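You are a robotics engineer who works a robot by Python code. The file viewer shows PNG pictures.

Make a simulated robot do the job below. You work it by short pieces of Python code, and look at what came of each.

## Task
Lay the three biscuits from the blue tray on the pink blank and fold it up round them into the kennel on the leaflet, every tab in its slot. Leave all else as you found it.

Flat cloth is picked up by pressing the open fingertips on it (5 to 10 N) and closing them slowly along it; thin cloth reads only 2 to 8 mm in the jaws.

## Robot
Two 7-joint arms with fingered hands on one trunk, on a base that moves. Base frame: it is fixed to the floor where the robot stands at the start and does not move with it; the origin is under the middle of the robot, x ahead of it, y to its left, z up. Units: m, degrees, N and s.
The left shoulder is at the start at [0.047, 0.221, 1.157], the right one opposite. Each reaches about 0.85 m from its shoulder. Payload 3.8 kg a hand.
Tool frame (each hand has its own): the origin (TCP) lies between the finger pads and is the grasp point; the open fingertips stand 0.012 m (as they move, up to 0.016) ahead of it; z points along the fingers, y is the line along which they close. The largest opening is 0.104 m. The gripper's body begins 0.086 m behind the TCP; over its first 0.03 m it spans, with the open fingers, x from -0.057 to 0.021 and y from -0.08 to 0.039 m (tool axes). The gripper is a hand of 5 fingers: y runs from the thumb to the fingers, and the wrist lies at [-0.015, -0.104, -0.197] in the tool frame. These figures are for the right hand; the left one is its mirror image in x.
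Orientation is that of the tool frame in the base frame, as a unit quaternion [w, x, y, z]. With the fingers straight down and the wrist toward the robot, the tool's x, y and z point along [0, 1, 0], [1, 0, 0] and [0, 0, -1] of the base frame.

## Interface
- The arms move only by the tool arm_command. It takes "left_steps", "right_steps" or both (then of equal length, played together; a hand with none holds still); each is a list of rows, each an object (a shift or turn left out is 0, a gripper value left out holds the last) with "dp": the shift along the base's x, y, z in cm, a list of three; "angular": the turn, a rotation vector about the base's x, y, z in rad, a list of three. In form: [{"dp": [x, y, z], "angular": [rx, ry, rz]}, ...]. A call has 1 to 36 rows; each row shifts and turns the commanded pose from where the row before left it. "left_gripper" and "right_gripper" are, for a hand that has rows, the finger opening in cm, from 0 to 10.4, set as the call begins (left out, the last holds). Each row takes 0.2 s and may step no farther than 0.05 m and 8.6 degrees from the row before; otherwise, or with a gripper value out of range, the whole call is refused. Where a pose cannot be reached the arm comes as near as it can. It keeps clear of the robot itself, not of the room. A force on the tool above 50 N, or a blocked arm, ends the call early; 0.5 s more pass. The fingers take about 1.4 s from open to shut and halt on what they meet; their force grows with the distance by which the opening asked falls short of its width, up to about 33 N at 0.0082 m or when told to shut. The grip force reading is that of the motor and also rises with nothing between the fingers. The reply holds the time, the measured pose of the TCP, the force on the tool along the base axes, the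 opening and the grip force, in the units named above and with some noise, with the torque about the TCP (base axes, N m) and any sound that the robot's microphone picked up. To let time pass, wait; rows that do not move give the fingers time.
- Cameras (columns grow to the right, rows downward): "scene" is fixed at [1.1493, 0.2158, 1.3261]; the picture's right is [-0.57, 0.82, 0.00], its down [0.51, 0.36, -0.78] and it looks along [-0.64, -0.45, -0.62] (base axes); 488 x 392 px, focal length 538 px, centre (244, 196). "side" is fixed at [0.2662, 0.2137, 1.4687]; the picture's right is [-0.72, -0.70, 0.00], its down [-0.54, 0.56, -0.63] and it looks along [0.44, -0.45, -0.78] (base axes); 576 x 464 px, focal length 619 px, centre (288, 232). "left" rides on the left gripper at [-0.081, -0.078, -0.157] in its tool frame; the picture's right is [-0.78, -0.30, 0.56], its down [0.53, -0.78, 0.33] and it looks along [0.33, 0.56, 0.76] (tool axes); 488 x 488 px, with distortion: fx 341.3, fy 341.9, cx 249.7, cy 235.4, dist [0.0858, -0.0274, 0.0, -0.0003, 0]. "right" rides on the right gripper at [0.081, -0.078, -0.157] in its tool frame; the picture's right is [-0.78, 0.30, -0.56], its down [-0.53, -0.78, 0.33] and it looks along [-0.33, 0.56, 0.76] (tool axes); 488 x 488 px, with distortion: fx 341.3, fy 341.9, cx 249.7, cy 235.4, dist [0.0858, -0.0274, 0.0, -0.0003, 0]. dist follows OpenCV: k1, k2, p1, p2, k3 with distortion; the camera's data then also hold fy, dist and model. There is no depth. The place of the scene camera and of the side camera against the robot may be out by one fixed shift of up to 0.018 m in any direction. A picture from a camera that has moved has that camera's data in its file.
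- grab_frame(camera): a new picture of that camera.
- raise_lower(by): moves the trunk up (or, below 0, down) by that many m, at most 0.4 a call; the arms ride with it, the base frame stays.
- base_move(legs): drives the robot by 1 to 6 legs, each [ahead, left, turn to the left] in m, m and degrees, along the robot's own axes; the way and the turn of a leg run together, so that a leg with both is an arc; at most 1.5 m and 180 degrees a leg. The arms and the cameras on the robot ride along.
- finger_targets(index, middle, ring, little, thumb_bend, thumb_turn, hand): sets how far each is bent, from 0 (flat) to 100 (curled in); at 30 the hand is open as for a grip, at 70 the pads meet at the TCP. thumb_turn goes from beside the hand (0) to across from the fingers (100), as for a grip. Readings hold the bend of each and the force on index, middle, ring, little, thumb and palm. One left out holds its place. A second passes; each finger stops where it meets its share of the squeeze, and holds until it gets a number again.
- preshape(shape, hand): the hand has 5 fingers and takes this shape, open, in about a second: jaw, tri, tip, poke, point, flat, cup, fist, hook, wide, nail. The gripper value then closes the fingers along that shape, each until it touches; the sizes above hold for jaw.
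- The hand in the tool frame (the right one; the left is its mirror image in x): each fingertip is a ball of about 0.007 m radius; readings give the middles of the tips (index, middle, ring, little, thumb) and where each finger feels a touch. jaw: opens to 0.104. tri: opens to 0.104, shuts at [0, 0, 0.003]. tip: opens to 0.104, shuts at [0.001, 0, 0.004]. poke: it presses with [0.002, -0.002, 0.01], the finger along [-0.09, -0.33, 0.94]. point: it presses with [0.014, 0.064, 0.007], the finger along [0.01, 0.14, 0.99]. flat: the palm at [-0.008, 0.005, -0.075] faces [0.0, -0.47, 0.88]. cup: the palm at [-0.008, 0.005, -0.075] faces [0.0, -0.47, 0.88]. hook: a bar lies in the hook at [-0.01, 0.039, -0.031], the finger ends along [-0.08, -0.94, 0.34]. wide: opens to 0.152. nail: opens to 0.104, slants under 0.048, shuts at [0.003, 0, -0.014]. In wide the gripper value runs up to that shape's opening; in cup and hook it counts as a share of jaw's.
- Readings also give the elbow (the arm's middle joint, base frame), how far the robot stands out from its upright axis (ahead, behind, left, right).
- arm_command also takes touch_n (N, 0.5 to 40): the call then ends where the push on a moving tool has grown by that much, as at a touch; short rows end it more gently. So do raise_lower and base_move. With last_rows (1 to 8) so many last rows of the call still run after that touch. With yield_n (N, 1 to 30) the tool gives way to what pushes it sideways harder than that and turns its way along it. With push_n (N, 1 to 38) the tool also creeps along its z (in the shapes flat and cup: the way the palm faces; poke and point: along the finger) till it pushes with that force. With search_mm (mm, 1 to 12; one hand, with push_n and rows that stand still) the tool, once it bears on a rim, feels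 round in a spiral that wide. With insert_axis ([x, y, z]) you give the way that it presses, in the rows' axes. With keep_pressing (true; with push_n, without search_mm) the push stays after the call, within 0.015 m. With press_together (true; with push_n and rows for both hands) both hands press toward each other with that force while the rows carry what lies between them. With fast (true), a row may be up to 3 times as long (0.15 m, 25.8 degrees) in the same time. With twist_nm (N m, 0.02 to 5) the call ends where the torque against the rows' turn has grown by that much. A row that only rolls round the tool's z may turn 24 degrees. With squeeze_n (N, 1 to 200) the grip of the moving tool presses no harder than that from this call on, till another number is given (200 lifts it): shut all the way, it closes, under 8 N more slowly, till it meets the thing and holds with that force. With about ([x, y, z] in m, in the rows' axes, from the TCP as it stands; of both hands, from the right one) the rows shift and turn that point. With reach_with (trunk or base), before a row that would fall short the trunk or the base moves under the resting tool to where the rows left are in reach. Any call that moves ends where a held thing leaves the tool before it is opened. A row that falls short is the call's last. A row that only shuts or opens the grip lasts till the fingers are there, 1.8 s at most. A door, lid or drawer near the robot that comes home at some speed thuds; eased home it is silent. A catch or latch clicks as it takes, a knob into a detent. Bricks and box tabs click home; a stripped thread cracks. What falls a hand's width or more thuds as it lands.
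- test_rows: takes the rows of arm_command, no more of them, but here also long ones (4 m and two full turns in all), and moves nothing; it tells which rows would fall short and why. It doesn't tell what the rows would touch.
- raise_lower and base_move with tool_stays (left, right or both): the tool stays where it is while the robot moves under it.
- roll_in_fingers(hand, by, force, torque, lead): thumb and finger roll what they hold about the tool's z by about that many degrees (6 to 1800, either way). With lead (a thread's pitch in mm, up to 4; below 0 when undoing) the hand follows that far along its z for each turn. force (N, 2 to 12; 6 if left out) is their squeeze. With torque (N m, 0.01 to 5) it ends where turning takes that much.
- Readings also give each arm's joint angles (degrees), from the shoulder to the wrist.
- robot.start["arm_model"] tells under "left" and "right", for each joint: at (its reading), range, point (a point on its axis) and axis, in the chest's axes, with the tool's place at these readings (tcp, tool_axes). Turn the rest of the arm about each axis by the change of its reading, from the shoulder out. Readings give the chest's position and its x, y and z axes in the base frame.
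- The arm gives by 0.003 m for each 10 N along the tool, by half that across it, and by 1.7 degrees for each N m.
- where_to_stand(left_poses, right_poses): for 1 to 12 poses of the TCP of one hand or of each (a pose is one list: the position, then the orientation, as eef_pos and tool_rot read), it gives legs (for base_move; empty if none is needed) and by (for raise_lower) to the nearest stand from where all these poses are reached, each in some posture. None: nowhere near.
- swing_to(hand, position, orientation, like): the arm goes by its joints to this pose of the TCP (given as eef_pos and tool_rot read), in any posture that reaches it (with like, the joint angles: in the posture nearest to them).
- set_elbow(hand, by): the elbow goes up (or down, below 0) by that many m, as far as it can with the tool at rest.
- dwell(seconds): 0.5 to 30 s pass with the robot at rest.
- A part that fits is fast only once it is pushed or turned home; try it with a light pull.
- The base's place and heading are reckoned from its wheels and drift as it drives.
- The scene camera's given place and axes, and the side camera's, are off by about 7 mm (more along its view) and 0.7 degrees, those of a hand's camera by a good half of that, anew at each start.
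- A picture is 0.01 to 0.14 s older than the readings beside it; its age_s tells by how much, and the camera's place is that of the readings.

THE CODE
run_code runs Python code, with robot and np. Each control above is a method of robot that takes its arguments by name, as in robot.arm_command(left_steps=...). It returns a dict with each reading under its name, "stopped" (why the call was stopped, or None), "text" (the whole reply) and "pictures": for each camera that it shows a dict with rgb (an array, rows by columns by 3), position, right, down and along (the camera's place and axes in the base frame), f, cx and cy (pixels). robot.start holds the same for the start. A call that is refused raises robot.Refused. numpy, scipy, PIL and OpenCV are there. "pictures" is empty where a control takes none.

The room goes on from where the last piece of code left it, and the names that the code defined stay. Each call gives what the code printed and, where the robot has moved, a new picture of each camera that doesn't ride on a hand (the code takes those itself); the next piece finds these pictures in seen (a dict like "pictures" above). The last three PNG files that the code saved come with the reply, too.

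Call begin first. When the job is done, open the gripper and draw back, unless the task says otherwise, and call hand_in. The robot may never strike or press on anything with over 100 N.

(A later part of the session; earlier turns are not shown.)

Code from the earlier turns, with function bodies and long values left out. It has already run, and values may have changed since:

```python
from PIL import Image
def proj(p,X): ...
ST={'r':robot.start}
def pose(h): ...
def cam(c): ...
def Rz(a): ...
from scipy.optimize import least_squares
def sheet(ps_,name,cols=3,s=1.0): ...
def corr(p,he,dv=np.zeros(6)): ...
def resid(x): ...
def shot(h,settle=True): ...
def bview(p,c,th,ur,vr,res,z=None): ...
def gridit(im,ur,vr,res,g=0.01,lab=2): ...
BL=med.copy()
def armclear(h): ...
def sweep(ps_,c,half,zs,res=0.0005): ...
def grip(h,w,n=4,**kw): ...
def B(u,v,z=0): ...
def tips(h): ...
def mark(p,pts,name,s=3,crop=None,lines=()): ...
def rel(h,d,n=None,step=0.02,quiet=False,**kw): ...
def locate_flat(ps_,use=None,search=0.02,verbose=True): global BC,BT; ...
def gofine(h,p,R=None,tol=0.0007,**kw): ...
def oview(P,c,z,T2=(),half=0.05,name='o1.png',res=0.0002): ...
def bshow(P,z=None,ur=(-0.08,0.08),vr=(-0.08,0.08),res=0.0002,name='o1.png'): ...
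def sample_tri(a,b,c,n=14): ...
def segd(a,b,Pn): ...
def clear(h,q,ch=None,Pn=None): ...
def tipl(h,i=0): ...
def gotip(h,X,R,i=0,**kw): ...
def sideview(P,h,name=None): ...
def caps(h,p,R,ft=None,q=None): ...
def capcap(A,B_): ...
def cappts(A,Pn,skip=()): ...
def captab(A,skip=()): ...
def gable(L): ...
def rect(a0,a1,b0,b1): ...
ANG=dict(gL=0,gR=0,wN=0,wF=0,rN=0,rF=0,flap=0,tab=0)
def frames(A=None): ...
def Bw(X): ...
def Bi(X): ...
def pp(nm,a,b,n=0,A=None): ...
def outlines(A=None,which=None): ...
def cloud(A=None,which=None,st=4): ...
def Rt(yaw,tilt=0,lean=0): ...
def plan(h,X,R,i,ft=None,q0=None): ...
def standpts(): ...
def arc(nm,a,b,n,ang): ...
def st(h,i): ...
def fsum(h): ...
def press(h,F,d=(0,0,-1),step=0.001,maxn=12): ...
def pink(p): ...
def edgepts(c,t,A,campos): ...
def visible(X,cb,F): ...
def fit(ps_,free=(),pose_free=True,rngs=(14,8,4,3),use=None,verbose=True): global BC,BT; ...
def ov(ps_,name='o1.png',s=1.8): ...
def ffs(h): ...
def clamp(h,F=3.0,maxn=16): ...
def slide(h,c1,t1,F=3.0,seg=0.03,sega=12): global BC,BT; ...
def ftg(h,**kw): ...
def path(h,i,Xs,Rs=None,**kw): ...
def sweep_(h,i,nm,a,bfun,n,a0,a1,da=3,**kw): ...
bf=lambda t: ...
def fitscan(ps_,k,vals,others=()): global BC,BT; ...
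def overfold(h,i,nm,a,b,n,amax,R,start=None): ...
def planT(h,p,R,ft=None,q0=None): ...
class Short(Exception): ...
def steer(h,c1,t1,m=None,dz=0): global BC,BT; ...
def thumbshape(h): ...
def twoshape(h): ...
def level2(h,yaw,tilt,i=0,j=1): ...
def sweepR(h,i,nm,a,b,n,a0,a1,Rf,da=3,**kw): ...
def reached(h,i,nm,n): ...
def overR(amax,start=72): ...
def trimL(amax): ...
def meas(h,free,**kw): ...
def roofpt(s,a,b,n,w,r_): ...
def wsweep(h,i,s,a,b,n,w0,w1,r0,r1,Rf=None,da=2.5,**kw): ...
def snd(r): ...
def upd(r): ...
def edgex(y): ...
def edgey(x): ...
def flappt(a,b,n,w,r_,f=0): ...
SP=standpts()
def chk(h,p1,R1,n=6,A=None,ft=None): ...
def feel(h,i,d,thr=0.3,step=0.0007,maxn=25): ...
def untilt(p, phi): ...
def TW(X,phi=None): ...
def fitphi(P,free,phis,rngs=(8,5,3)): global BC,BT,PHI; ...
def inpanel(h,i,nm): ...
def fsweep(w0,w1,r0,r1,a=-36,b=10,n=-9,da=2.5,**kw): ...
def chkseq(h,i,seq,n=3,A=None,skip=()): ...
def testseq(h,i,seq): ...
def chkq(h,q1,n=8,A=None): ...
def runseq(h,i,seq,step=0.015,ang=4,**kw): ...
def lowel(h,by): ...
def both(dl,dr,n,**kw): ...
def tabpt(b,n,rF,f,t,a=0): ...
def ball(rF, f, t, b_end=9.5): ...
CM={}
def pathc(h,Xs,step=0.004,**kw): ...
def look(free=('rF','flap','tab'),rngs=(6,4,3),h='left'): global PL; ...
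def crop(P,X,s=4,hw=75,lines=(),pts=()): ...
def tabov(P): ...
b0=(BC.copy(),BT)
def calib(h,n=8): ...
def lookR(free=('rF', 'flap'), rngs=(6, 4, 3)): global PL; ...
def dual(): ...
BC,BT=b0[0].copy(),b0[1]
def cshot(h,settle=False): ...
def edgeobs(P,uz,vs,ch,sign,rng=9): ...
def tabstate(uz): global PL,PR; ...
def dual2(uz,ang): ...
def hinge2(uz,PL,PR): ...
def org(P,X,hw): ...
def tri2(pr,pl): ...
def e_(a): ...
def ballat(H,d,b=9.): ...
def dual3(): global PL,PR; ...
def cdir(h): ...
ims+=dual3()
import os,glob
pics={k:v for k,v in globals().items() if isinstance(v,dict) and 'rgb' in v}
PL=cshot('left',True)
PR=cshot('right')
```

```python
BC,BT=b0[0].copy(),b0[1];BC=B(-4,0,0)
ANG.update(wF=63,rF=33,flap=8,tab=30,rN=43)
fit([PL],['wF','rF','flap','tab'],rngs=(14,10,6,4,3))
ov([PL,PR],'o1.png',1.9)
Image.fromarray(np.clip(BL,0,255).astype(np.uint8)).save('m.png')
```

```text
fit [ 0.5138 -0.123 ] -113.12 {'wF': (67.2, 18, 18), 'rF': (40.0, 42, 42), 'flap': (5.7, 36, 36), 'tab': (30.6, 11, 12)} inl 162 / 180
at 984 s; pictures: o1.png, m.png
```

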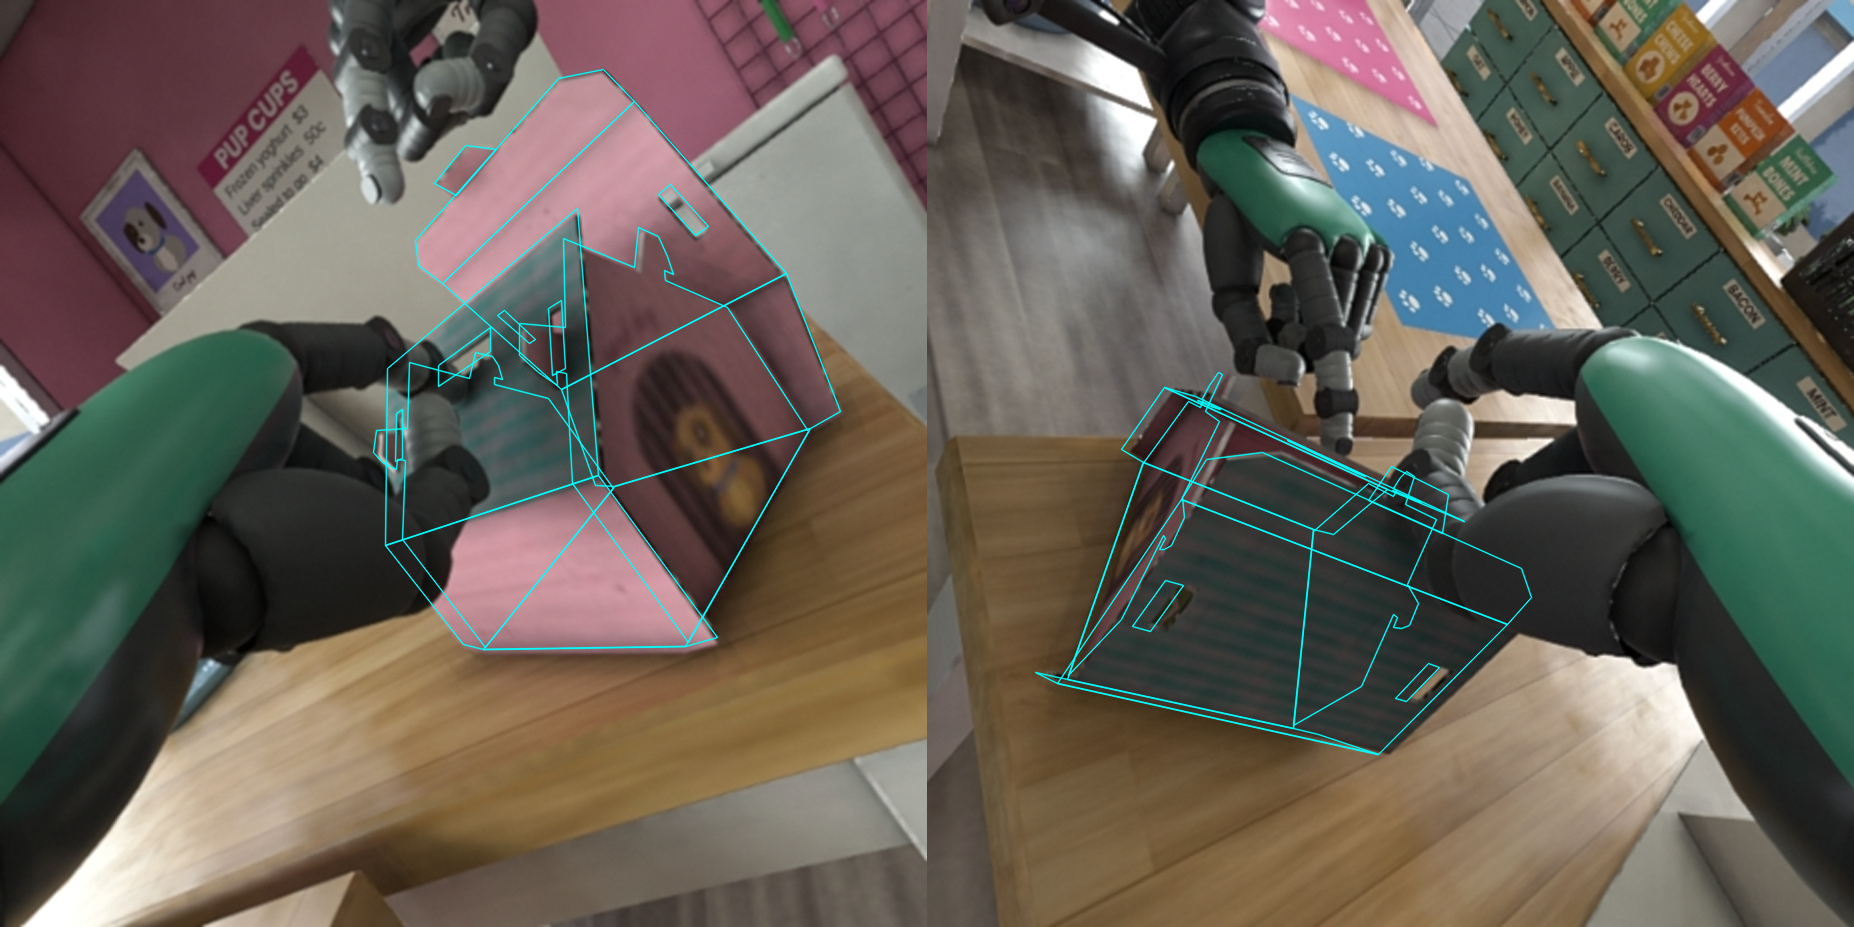

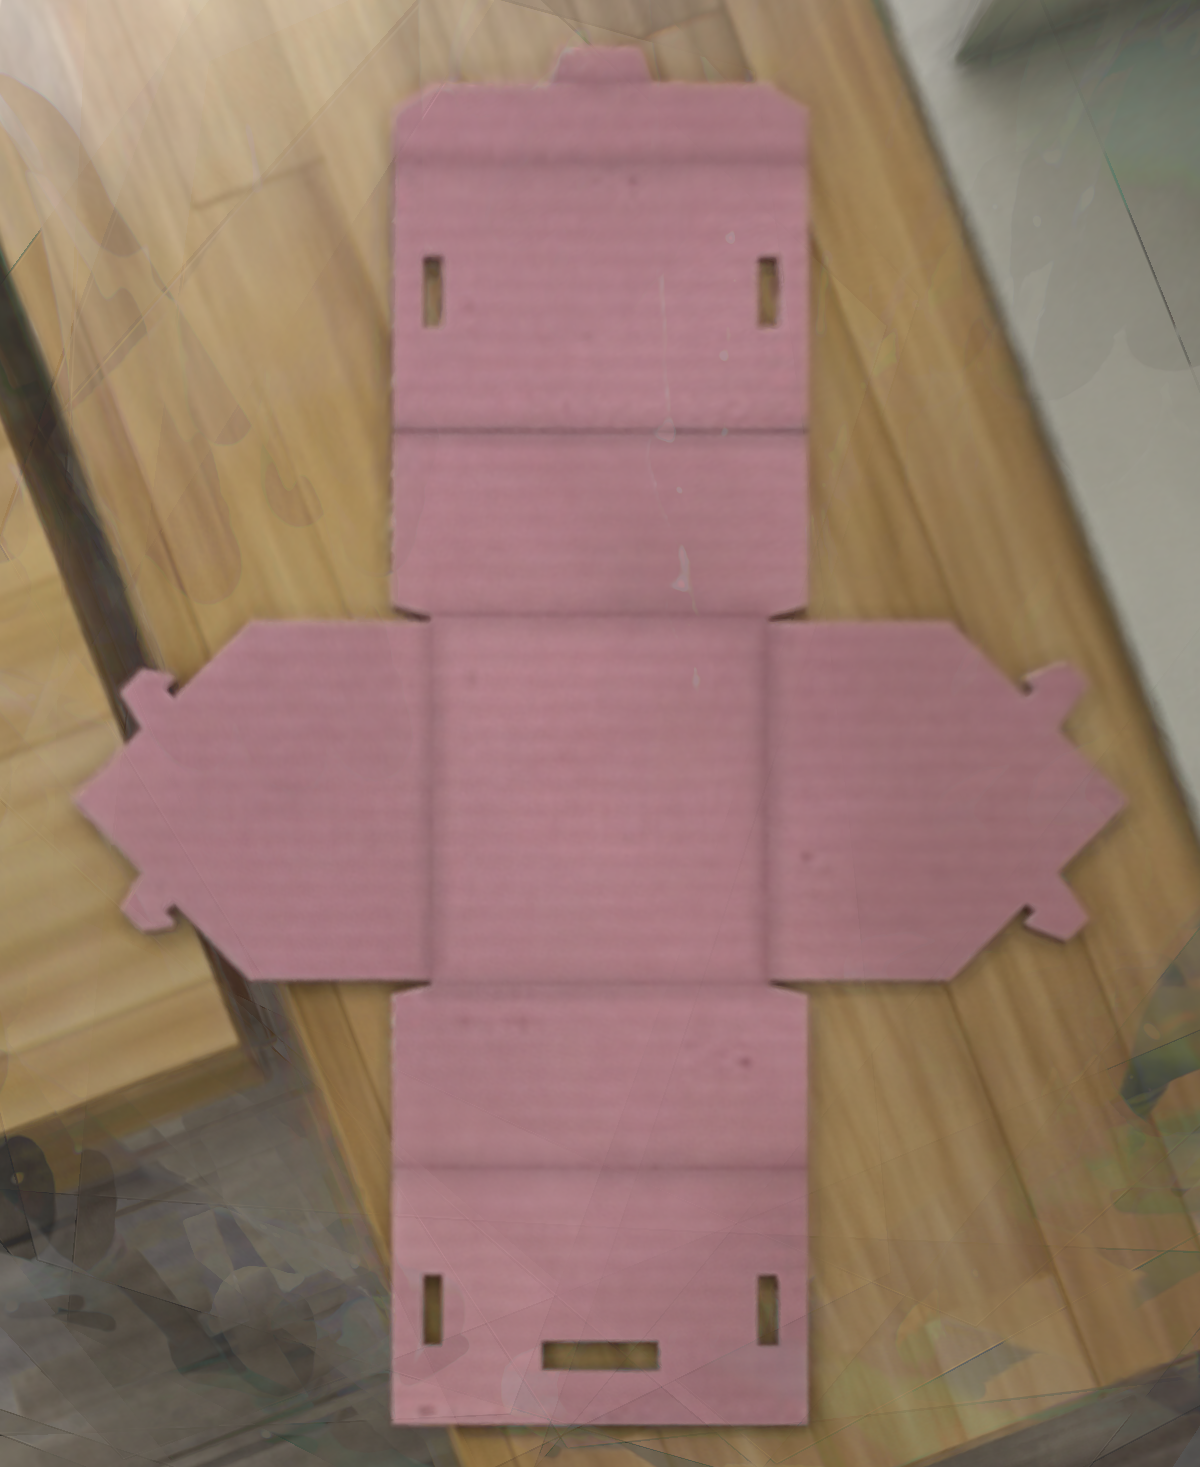

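```python
cL=(BC.copy(),BT);AOPEN=dict(ANG)
Rc=pose('right')[1]
runseq('right',0,[(B(-5,0,190),Rc),(B(125,-5,190),Rt(168,-22))],step=0.015,touch_n=3)
r=upd(robot.finger_targets(hand='right',thumb_bend=64,thumb_turn=100));upd(robot.dwell(seconds=2))
r=ST['r'];print(r['right_bend'],r['right_fingertips'],np.linalg.norm(tipl('right',0)-tipl('right',4)))
def two(yaw,Xi,uth):
    # tilt for which the thumb centre has blank-u = uth when the index centre is at Xi (blank frame, mm)
    d=tipl('right',4)-tipl('right',0);ts=np.arange(-70,-25,0.1);us=[(Rz(BT).T@Rt(yaw,t)@d)[0]*1000+Xi[0] for t in ts]
    t=ts[int(np.argmin(np.abs(np.array(us)-uth)))];return t,Xi+Rz(BT).T@Rt(yaw,t)@d*1000
for b in (56,60,64):
    Xi=pp('rF',0,b,-7.7,{'wF':90,'rF':45.5});t,Xt=two(168,Xi,62.7);P=plan('right',Bw(Xi),Rt(168,t),0)
    print(b,Xi.round(1),round(t,1),Xt.round(1),P['e'],cappts(P['C'],SP),captab(P['C']),cappts(P['C'],cloud({'wF':90,'rF':45.5}),skip=('index','thumb')),P['q'].round())
```

```text
right [125.   -4.2 191.2] [-1.1, 63.5, 6.0, 112.1, 106.4, -52.8, -50.9] [0.0339, -0.5066, 1.0263]
[29.0, 100.0, 100.0, 100.0, 47.0, 100.0] [[0.0133, 0.0625, 0.0004], [-0.0096, -0.0063, -0.0577], [-0.0249, -0.0102, -0.0609], [-0.0368, -0.0089, -0.0678], [0.0006, -0.015, 0.0022]] 0.07855431242140688
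56 [ 20.5   0.  100.2] -57.2 [62.7  4.  34.1] 0.0 (0.121, 'wrist') (0.018, 'thumbp') (0.023, 'thumbp') [   9.   21.   -3.   79.  123.  -58. -104.]
60 [ 17.6   0.  103. ] -54.6 [62.7  3.4 38.8] 0.0 (0.122, 'wrist') (0.024, 'thumbp') (0.023, 'thumbp') [   9.   23.   -4.   82.  120.  -55. -100.]
64 [ 14.7   0.  105.9] -52.0 [62.7  2.8 43.7] 0.0 (0.123, 'wrist') (0.03, 'thumbp') (0.023, 'thumbp') [  9.  24.  -5.  85. 117. -53. -96.]
at 994 s; pictures: scene, side
```

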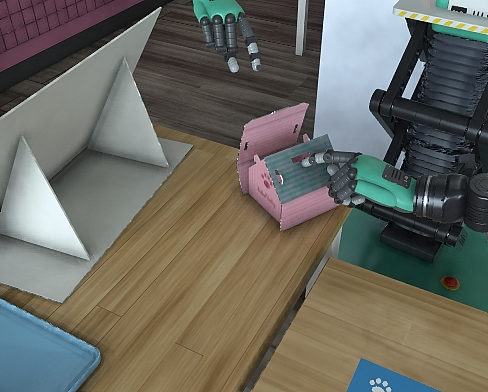

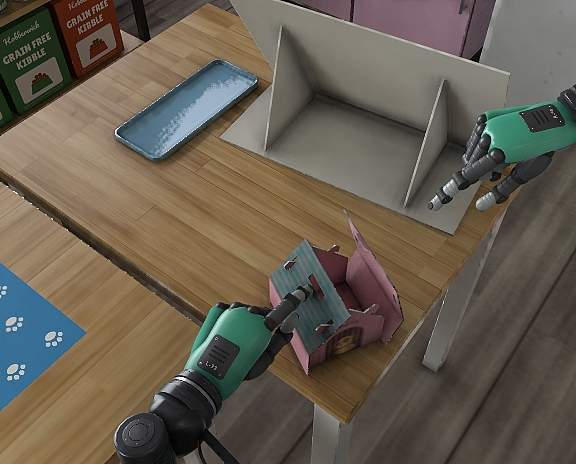

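```python
R2=Rt(168,-52)
seq=[(B(130,0,140),Rt(168,-40)),(roofpt('F',0,57,-25,67,40),R2)]
chkseq('right',0,seq,n=2)
runseq('right',0,seq,touch_n=3);print(ST['r']['right_fingertips'][4])
calib('right',6)
Xs=[roofpt('F',0,57+7*t,-7.7,67+16*t,40+10*t) for t in np.linspace(0,1,12)]
r=pathc('right',Xs,step=0.003);st('right',0);st('left',0)
PL=cshot('left',True);PR=cshot('right')
ANG.update(wF=83,rF=50);fit([PL],['wF','rF'],rngs=(8,5,3))
sheet([PR,PL],'s.png',2,1.9)
mark(cam('side'),[],'m2.png',7,(260,220,420,380));
```

```text
0.5 e 0.0 box (0.075, 'index') stand (0.065, 'palm') other (0.156, 'index', 'index') tab (0.118, 'thumb') [ -4.  53.   7. 107. 111. -53. -65.]
1.0 e 0.0 box (0.07, 'index') stand (0.081, 'palm') other (0.15, 'index', 'index') tab (0.081, 'thumbp') [ -3.  42.   8.  98. 117. -57. -81.]
0.5 e 0.0 box (0.044, 'index') stand (0.09, 'wrist') other (0.124, 'index', 'index') tab (0.059, 'thumbp') [ -0.  35.   5.  93. 119. -58. -88.]
1.0 e 0.0 box (0.018, 'index') stand (0.104, 'wrist') other (0.099, 'index', 'index') tab (0.037, 'thumbp') [  3.  28.   3.  87. 121. -60. -96.]
right [ 86.3  -0.6 112.3] [3.3, 29.0, 3.1, 86.5, 121.4, -60.0, -96.0] [0.037, -0.3894, 0.9012]
[0.0006, -0.015, 0.0022]
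right cmd tip [ 85.3  -0.4 113.4] sd [0.6 0.5 0.9]
right tip [ 26.    0.5 107. ] F(u,v,z) [ 0.4 -0.   0.5] ff [0.7, 0.0, 0.0, 0.0, 0.0, 0.0] 
left tip [-29.1   4.8  95. ] F(u,v,z) [-0.8  1.2  0.2] ff [0.5, 0.0, 0.0, 0.0, 0.0, 0.0] 
fit [ 0.5136 -0.1214] -113.69 {'wF': (84.4, 11, 13), 'rF': (47.2, 9, 26)} inl 88 / 129
at 1011 s; pictures: scene, side, s.png, m2.png
```

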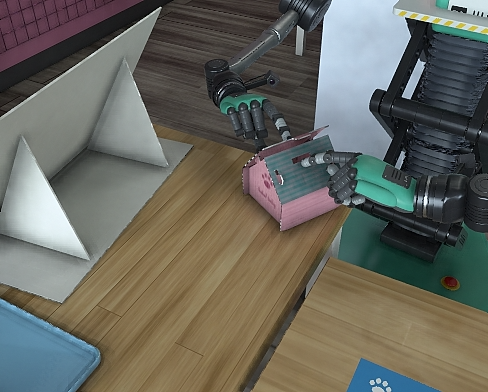

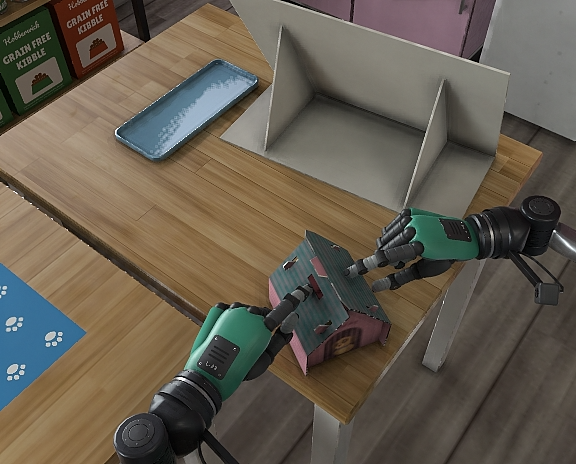

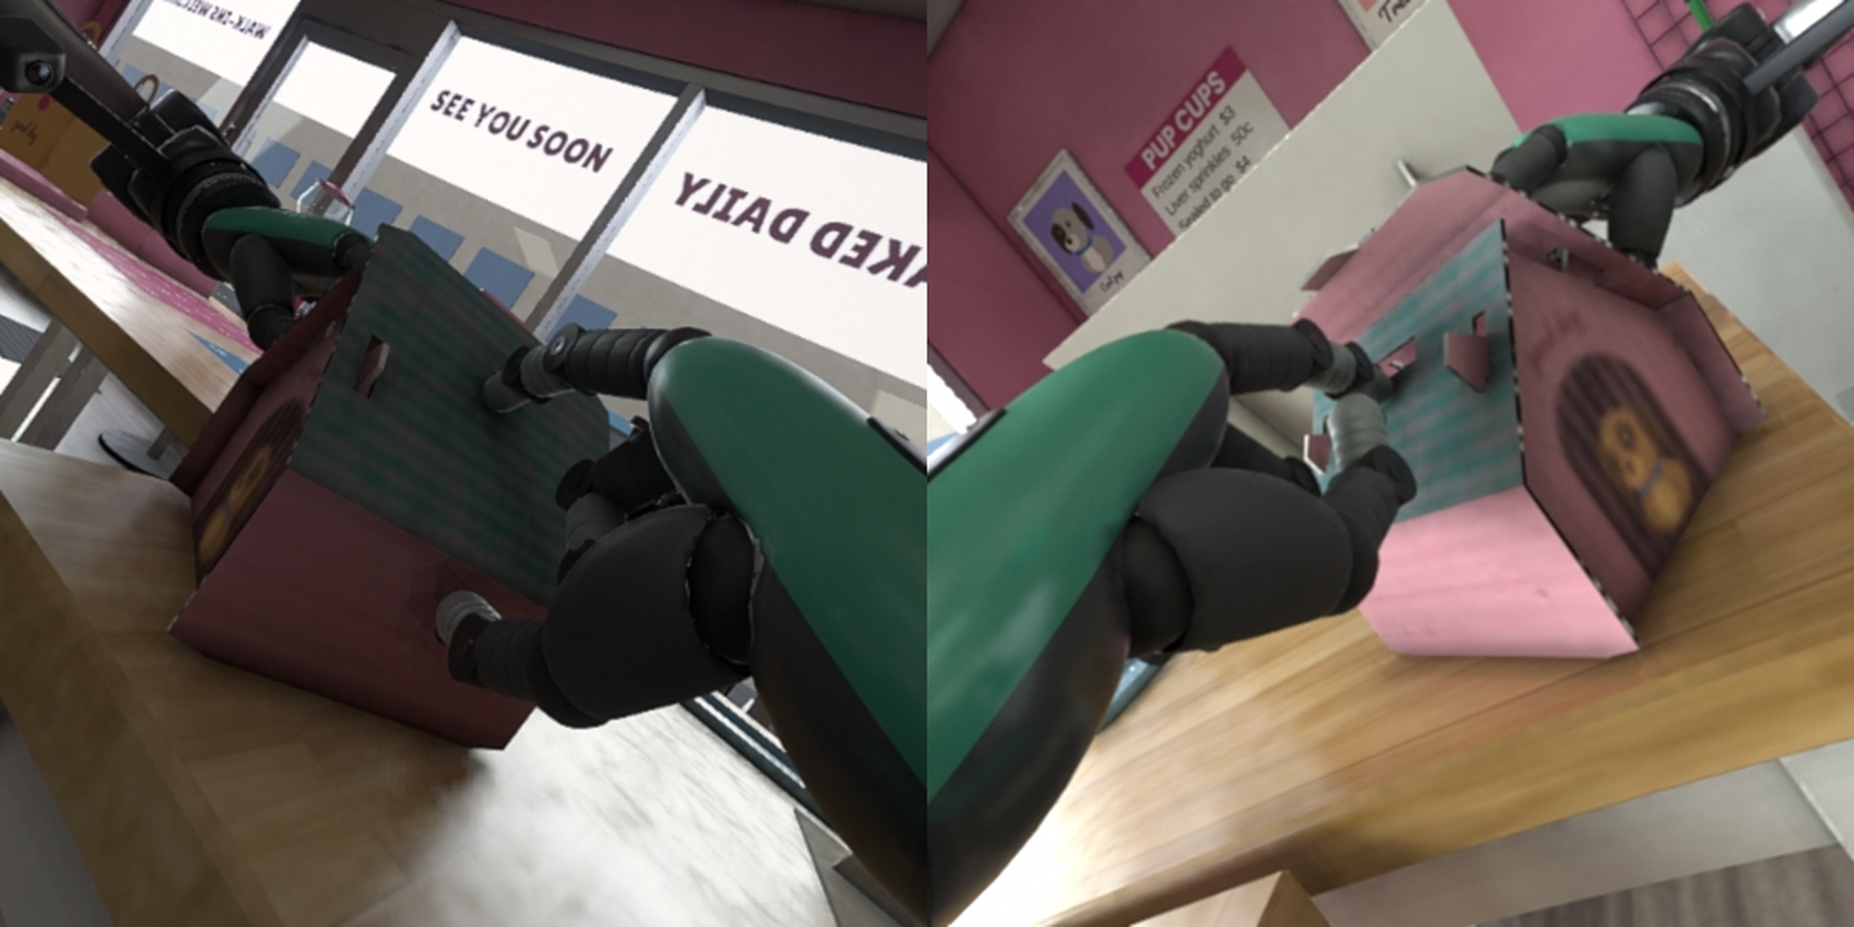

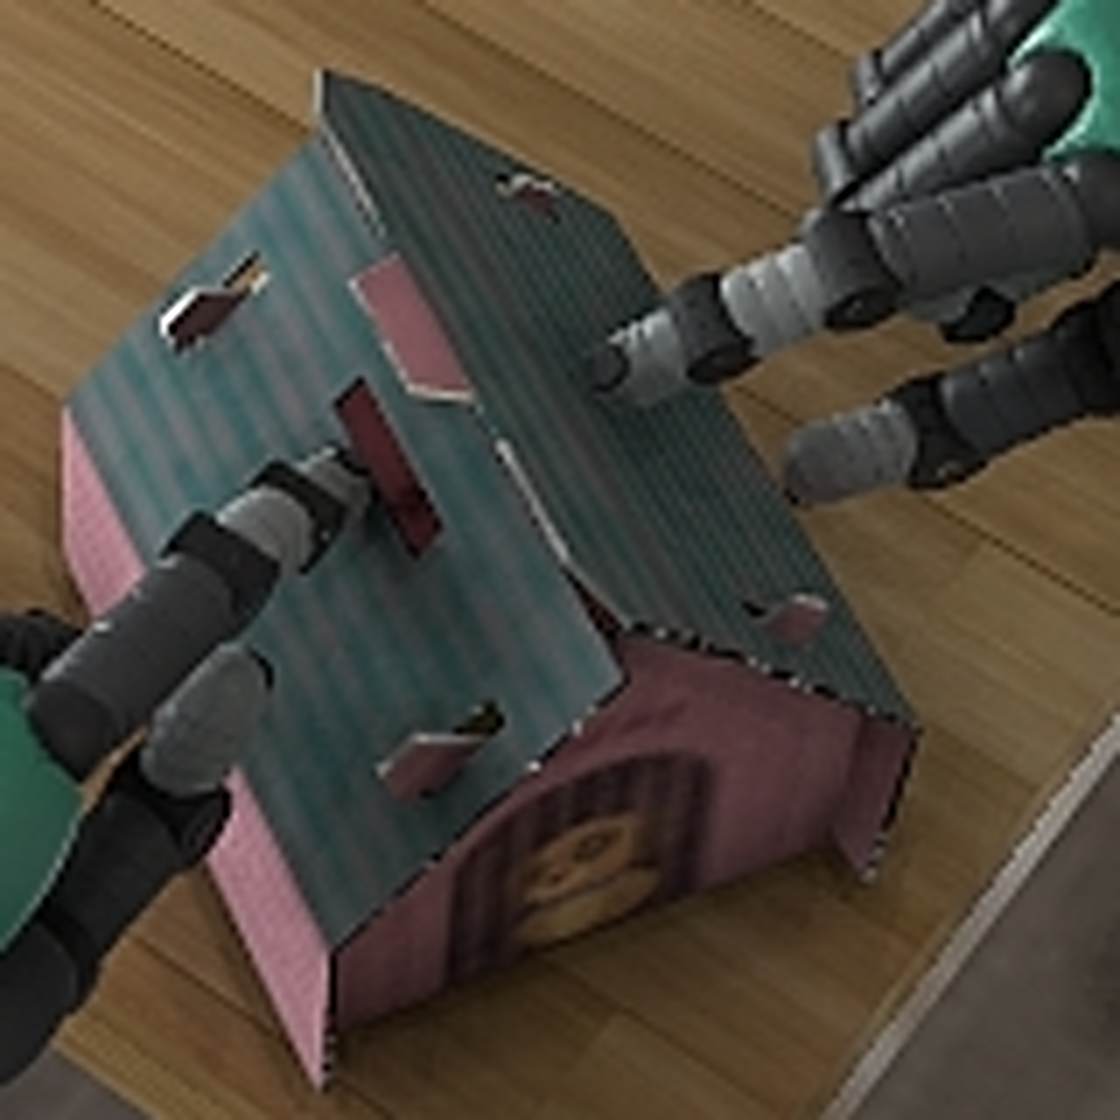

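```python
def mv(h,du,dz,dv=0,step=0.001): return pathc(h,[CM[h]+Rz(BT)@np.array([du,dv,dz])/1000],step=step)
def ffs():
    r=ST['r'];return r['right_finger forces'][0],r['right_finger forces'][4],r['left_finger forces'][0]
for k in range(12):
    mv('right',-0.7,-0.7);f=ffs();print('n',Bi(CM['right']).round(1),f)
    if f[0]>2: break
for k in range(14):
    f=ffs();c=0.4 if f[0]<1.3 else (-0.4 if f[0]>3 else 0)
    mv('right',-0.72-c*0.7,0.7-c*0.7);f=ffs();print('s',Bi(CM['right']).round(1),f)
    if f[1]>1.5: break
PL=cshot('left',True);PR=cshot('right')
sheet([PR,PL],'s.png',2,1.9)
mark(cam('side'),[],'m2.png',7,(260,220,420,380));
```

```text
n [ 24.5   1.1 106.4] (0.7, 0.1, 0.5)
n [ 23.8   1.1 105.7] (0.6, 0.0, 0.5)
n [ 23.1   1.1 105. ] (0.5, 0.0, 0.8)
n [ 22.4   1.1 104.3] (0.5, 0.0, 0.4)
n [ 21.7   1.1 103.6] (0.6, 0.0, 0.3)
n [ 21.    1.1 102.9] (0.5, 0.1, 0.6)
n [ 20.3   1.1 102.2] (0.7, 0.1, 0.5)
n [ 19.6   1.1 101.5] (0.6, 0.0, 0.5)
n [ 18.9   1.1 100.8] (0.6, 0.0, 0.4)
n [ 18.2   1.1 100.1] (0.7, 0.0, 0.5)
n [17.5  1.1 99.4] (1.6, 0.0, 1.1)
n [16.8  1.1 98.7] (2.4, 0.0, 1.2)
s [16.   1.1 99.4] (2.2, 0.0, 0.8)
s [ 15.3   1.1 100.1] (1.7, 0.1, 1.1)
s [ 14.6   1.1 100.8] (0.9, 0.4, 1.2)
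  NEW KEY stopped in row 2 (right hand) : the held thing left the tool; the commanded pose is now the measured one
STOP stopped in row 2 (right hand): the held thing left the tool; the commanded pose is now the measured one
s [ 17.4  -0.  102. ] (0.6, 0.7, 1.5)
  NEW KEY stopped in row 2 (right hand) : the held thing left the tool; the commanded pose is now the measured one
STOP stopped in row 2 (right hand): the held thing left the tool; the commanded pose is now the measured one
s [ 17.4   0.1 101.9] (0.8, 0.1, 0.7)
s [ 16.4   0.1 102.3] (0.6, 0.0, 0.9)
s [ 15.4   0.1 102.8] (0.9, 0.0, 1.0)
s [ 14.4   0.1 103.2] (1.2, 0.2, 1.6)
s [ 13.4   0.1 103.6] (0.9, 0.7, 1.9)
s [ 12.4   0.1 104. ] (1.1, 1.6, 2.4)
at 1026 s; pictures: scene, side, s.png, m2.png
```

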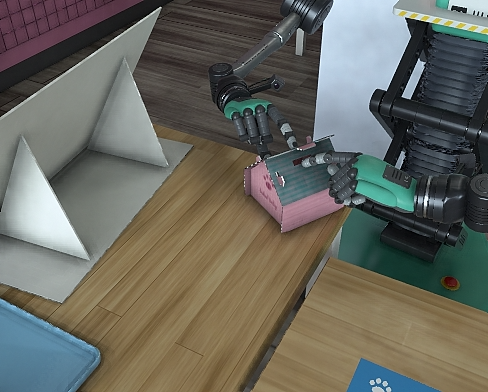

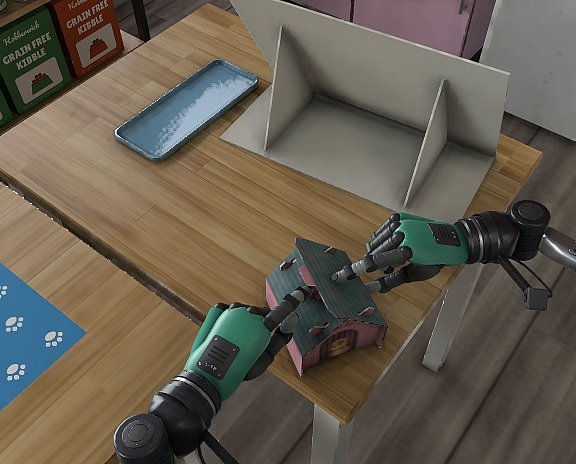

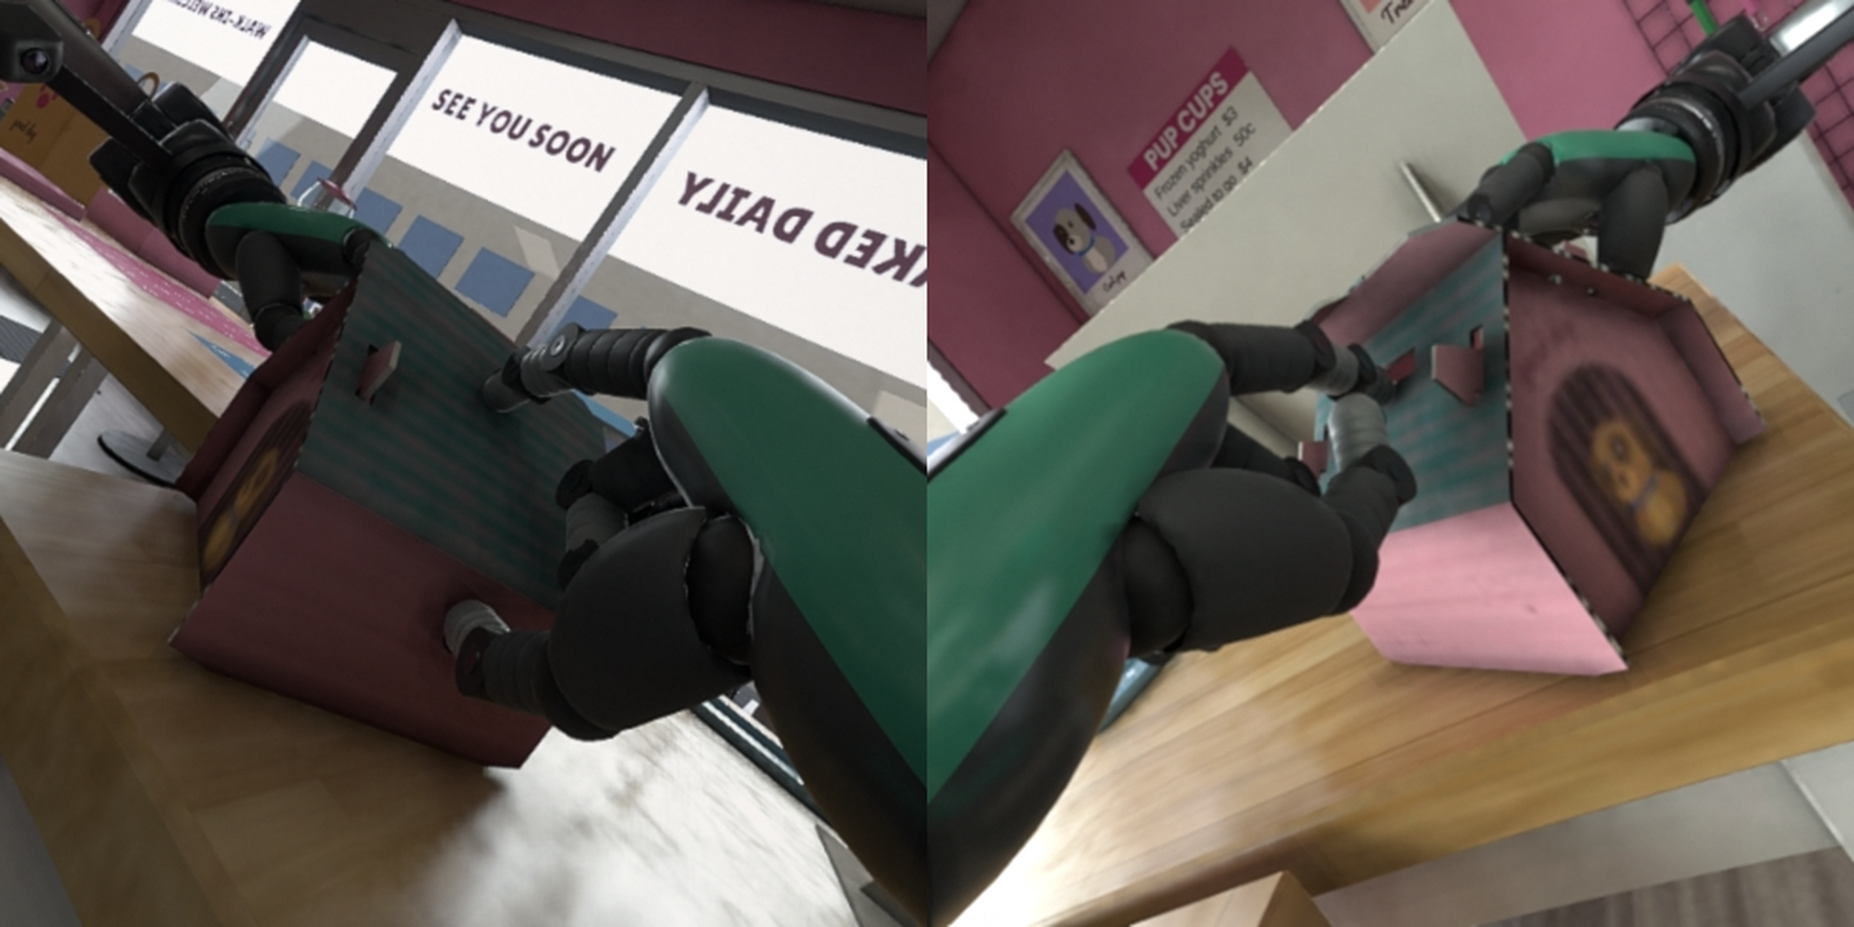

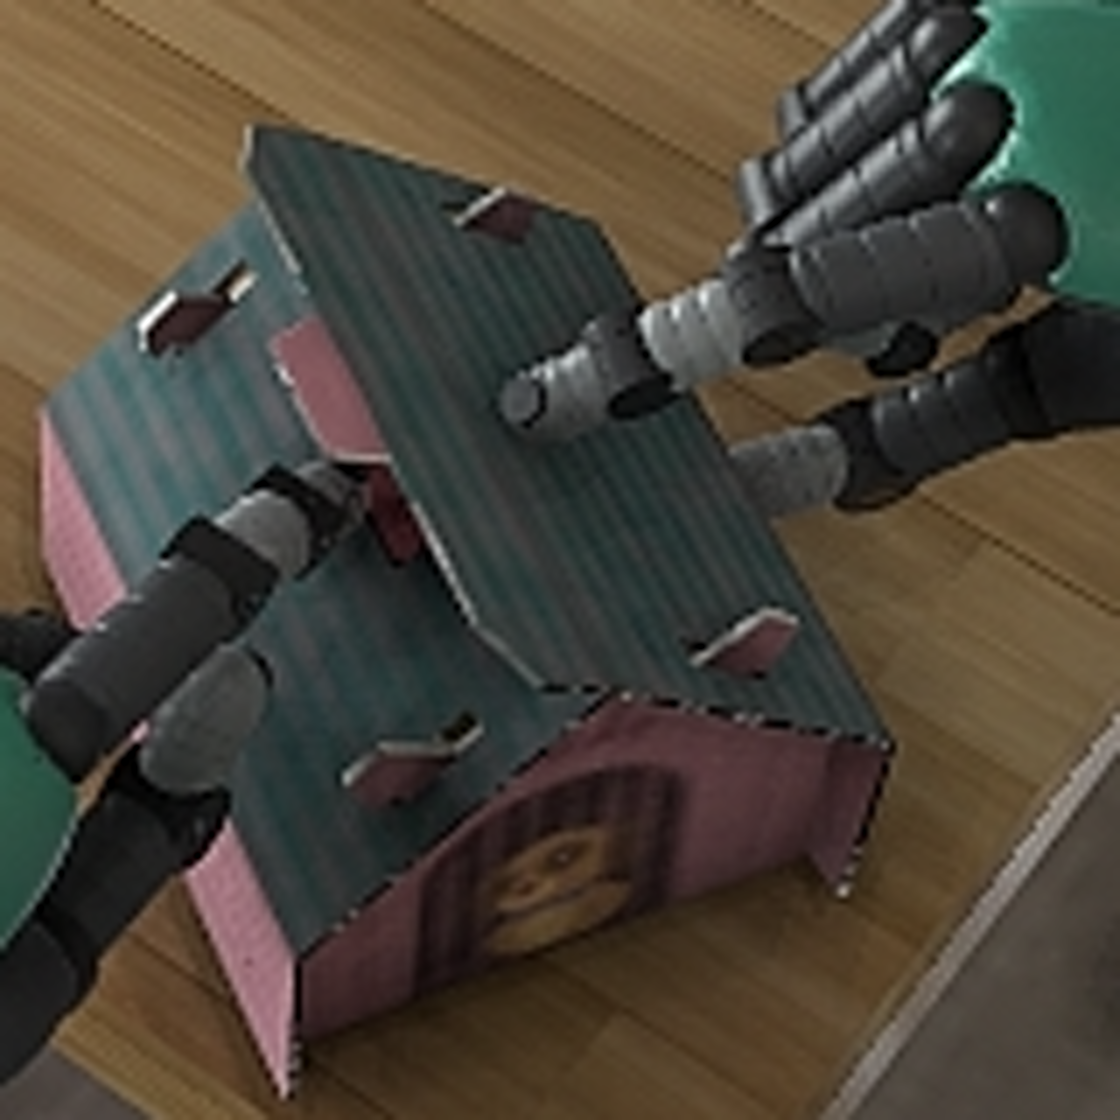

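```python
ANG.update(wF=89,rF=47,wN=90,rN=45.5,flap=8,tab=31);BC=B(-3,0,0)
fit([PL],['wF','rF','wN','flap'],rngs=(10,6,4,3))
ims=[mark(PL,[],None,4,(230,90,480,370),outlines()),mark(PR,[],None,4,(70,110,320,390),outlines())]
Image.fromarray(np.hstack(ims)).save('o1.png')
ims=[mark(PL,[],None,10,(240,110,420,230)),mark(PR,[],None,10,(140,130,260,250))]
Image.fromarray(np.hstack(ims)).resize((1950,780)).save('o2.png')
```

```text
fit [ 0.5183 -0.1214] -114.45 {'wF': (86.2, 6, 10), 'rF': (52.8, 14, 18), 'wN': (84.3, 9, 19), 'flap': (2.1, 16, 18)} inl 73 / 101
at 1026 s; pictures: o1.png, o2.png
```

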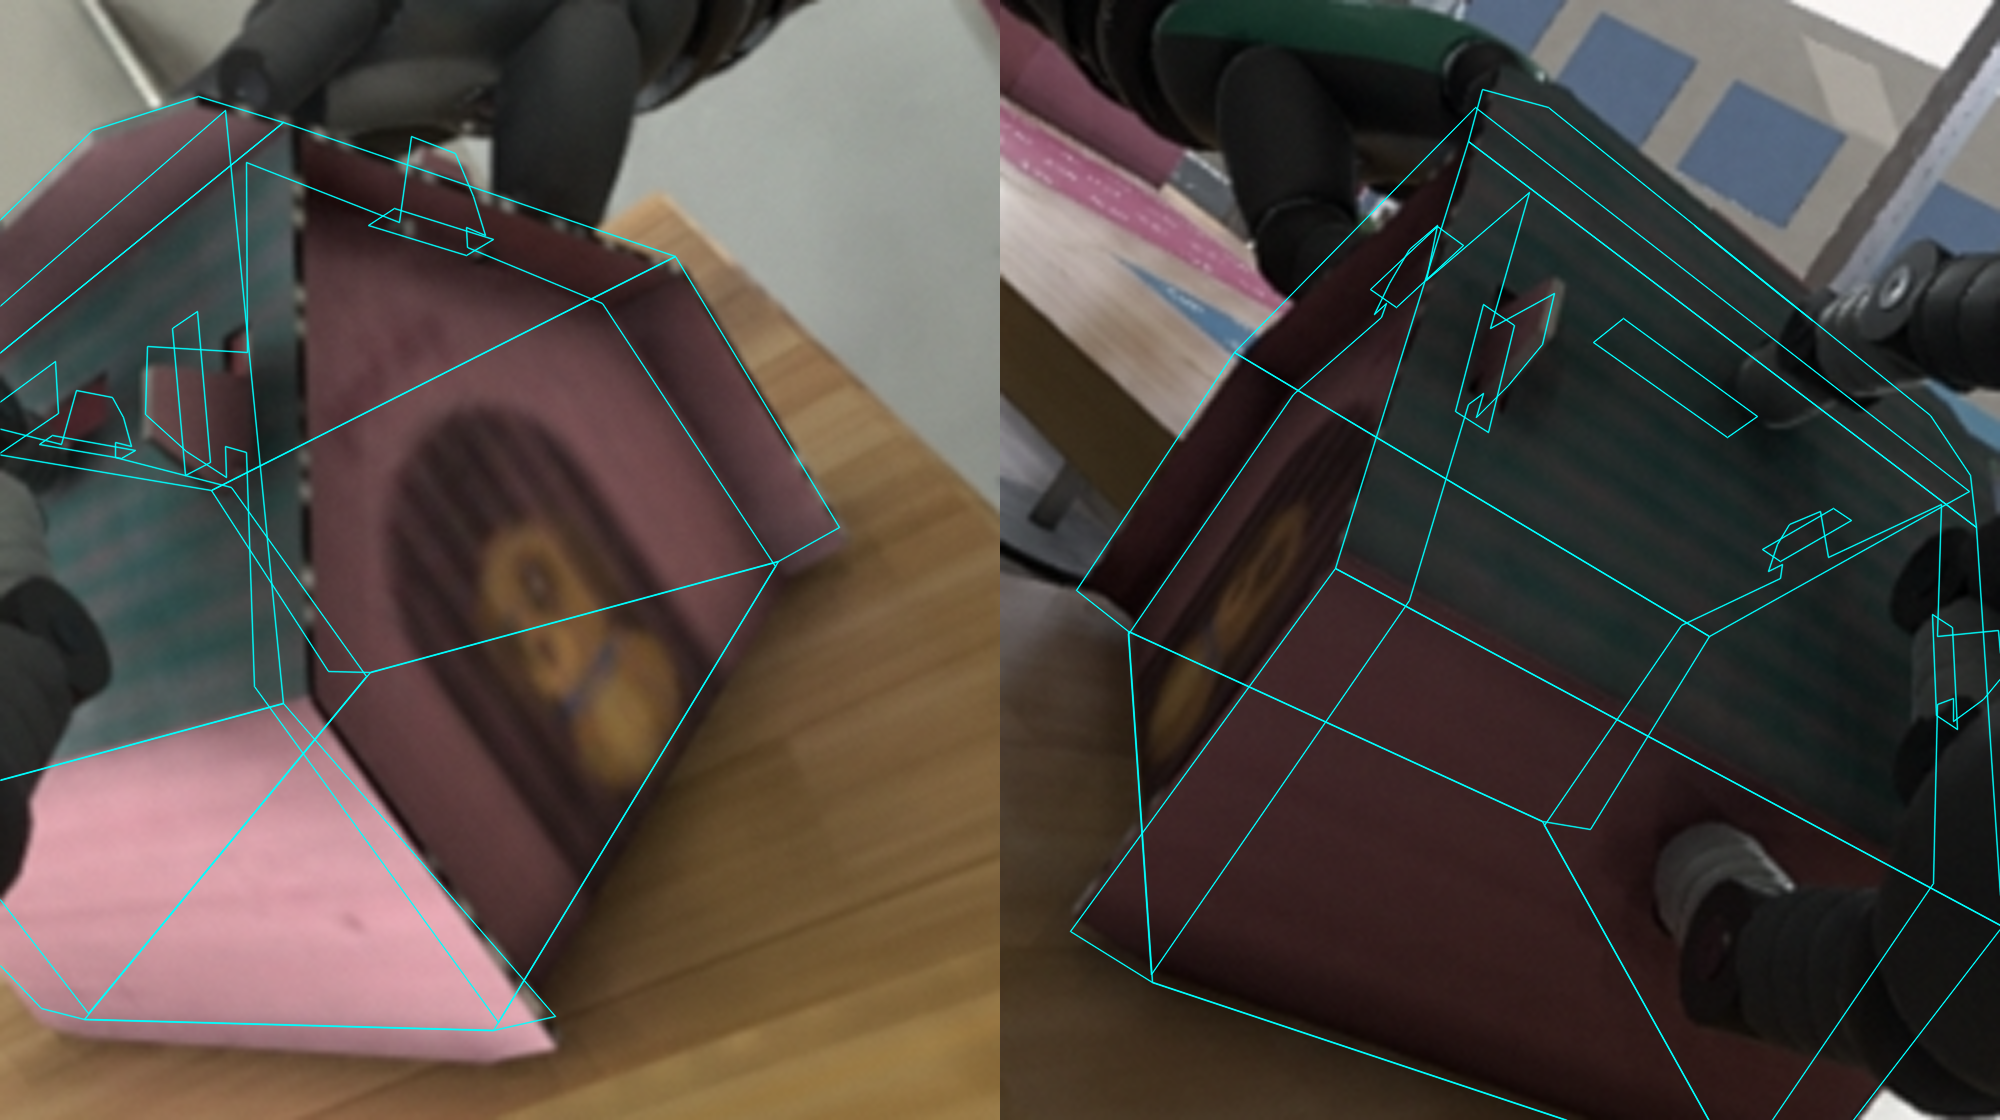

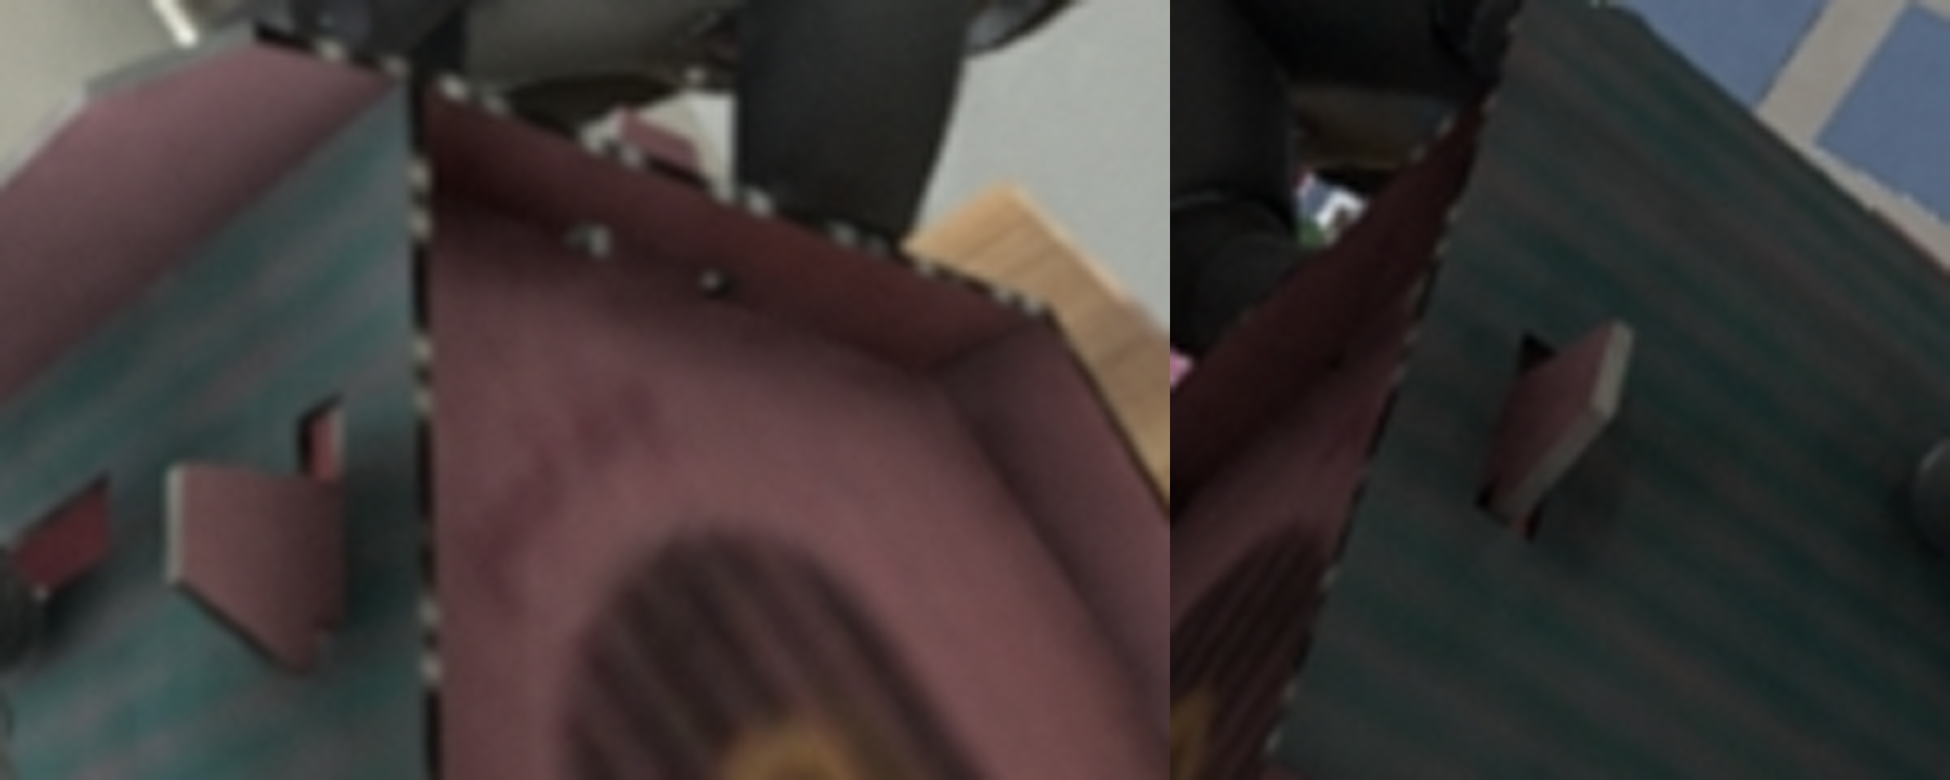

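```python
def ptfit(P,obs,free,x0=None,phi=False):
    global BC,BT
    A0=dict(ANG);c0=BC.copy();t0=BT
    def f(x):
        A={**A0,**dict(zip(free,x[3:]))};c=np.r_[x[:2]/1000,c0[2]]
        return np.concatenate([proj(P,c+Rz(x[2])@pp(nm,a,b,0,A)/1000)-np.array(uv) for nm,a,b,uv in obs])
    s=least_squares(f,np.r_[c0[:2]*1000,t0,[A0[k] for k in free]]);x=s.x
    BC=np.r_[x[:2]/1000,c0[2]];BT=x[2];ANG.update(dict(zip(free,x[3:])))
    print(BC[:2],round(BT,1),{k:round(ANG[k],1) for k in free},'res',f(x).round(1))
c_=lambda x,y:(230+x/4-0.5,90+y/4-0.5)
obs=[('wN',-62,3,c_(556,1048)),('wN',-50,0,c_(497,1062)),('wN',-62,55.5,c_(313,697)),('rN',-62,77,c_(299,130)),('wF',-62,55.5,c_(681,259)),('wF',-62,3,c_(848,541)),
('flap',-62,14,c_(200,98)),('flap',-50,22.5,c_(92,137)),('gR',-35,96.5,c_(146,366)),('gR',-42,90,c_(144,434)),('wN',50,0,c_(48,1037)),('gR',35,96.5,c_(422,150)),('gR',42,90,c_(462,165))]
ptfit(PL,obs,['wN','rN','wF','rF','flap','gR'])
ims=[mark(PL,[],None,4,(230,90,480,370),outlines()),mark(PR,[],None,4,(70,110,320,390),outlines())]
Image.fromarray(np.hstack(ims)).save('o1.png')
```

```text
[ 0.5186 -0.1147] -113.9 {'wN': np.float64(90.7), 'rN': np.float64(47.0), 'wF': np.float64(83.2), 'rF': np.float64(55.4), 'flap': np.float64(6.7), 'gR': np.float64(88.6)} res [ 0.5  0.7 -1.2  1.1 -2.7 -0.8  0.9 -1.8 -0.1  0.3 -1.8  0.3  0.2  0.   0.  -0.  -1.2 -3.1 -1.4 -2.3  5.6  2.5 -2.6 -3.1 -1.5 -2.1]
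at 1026 s; pictures: o1.png
```

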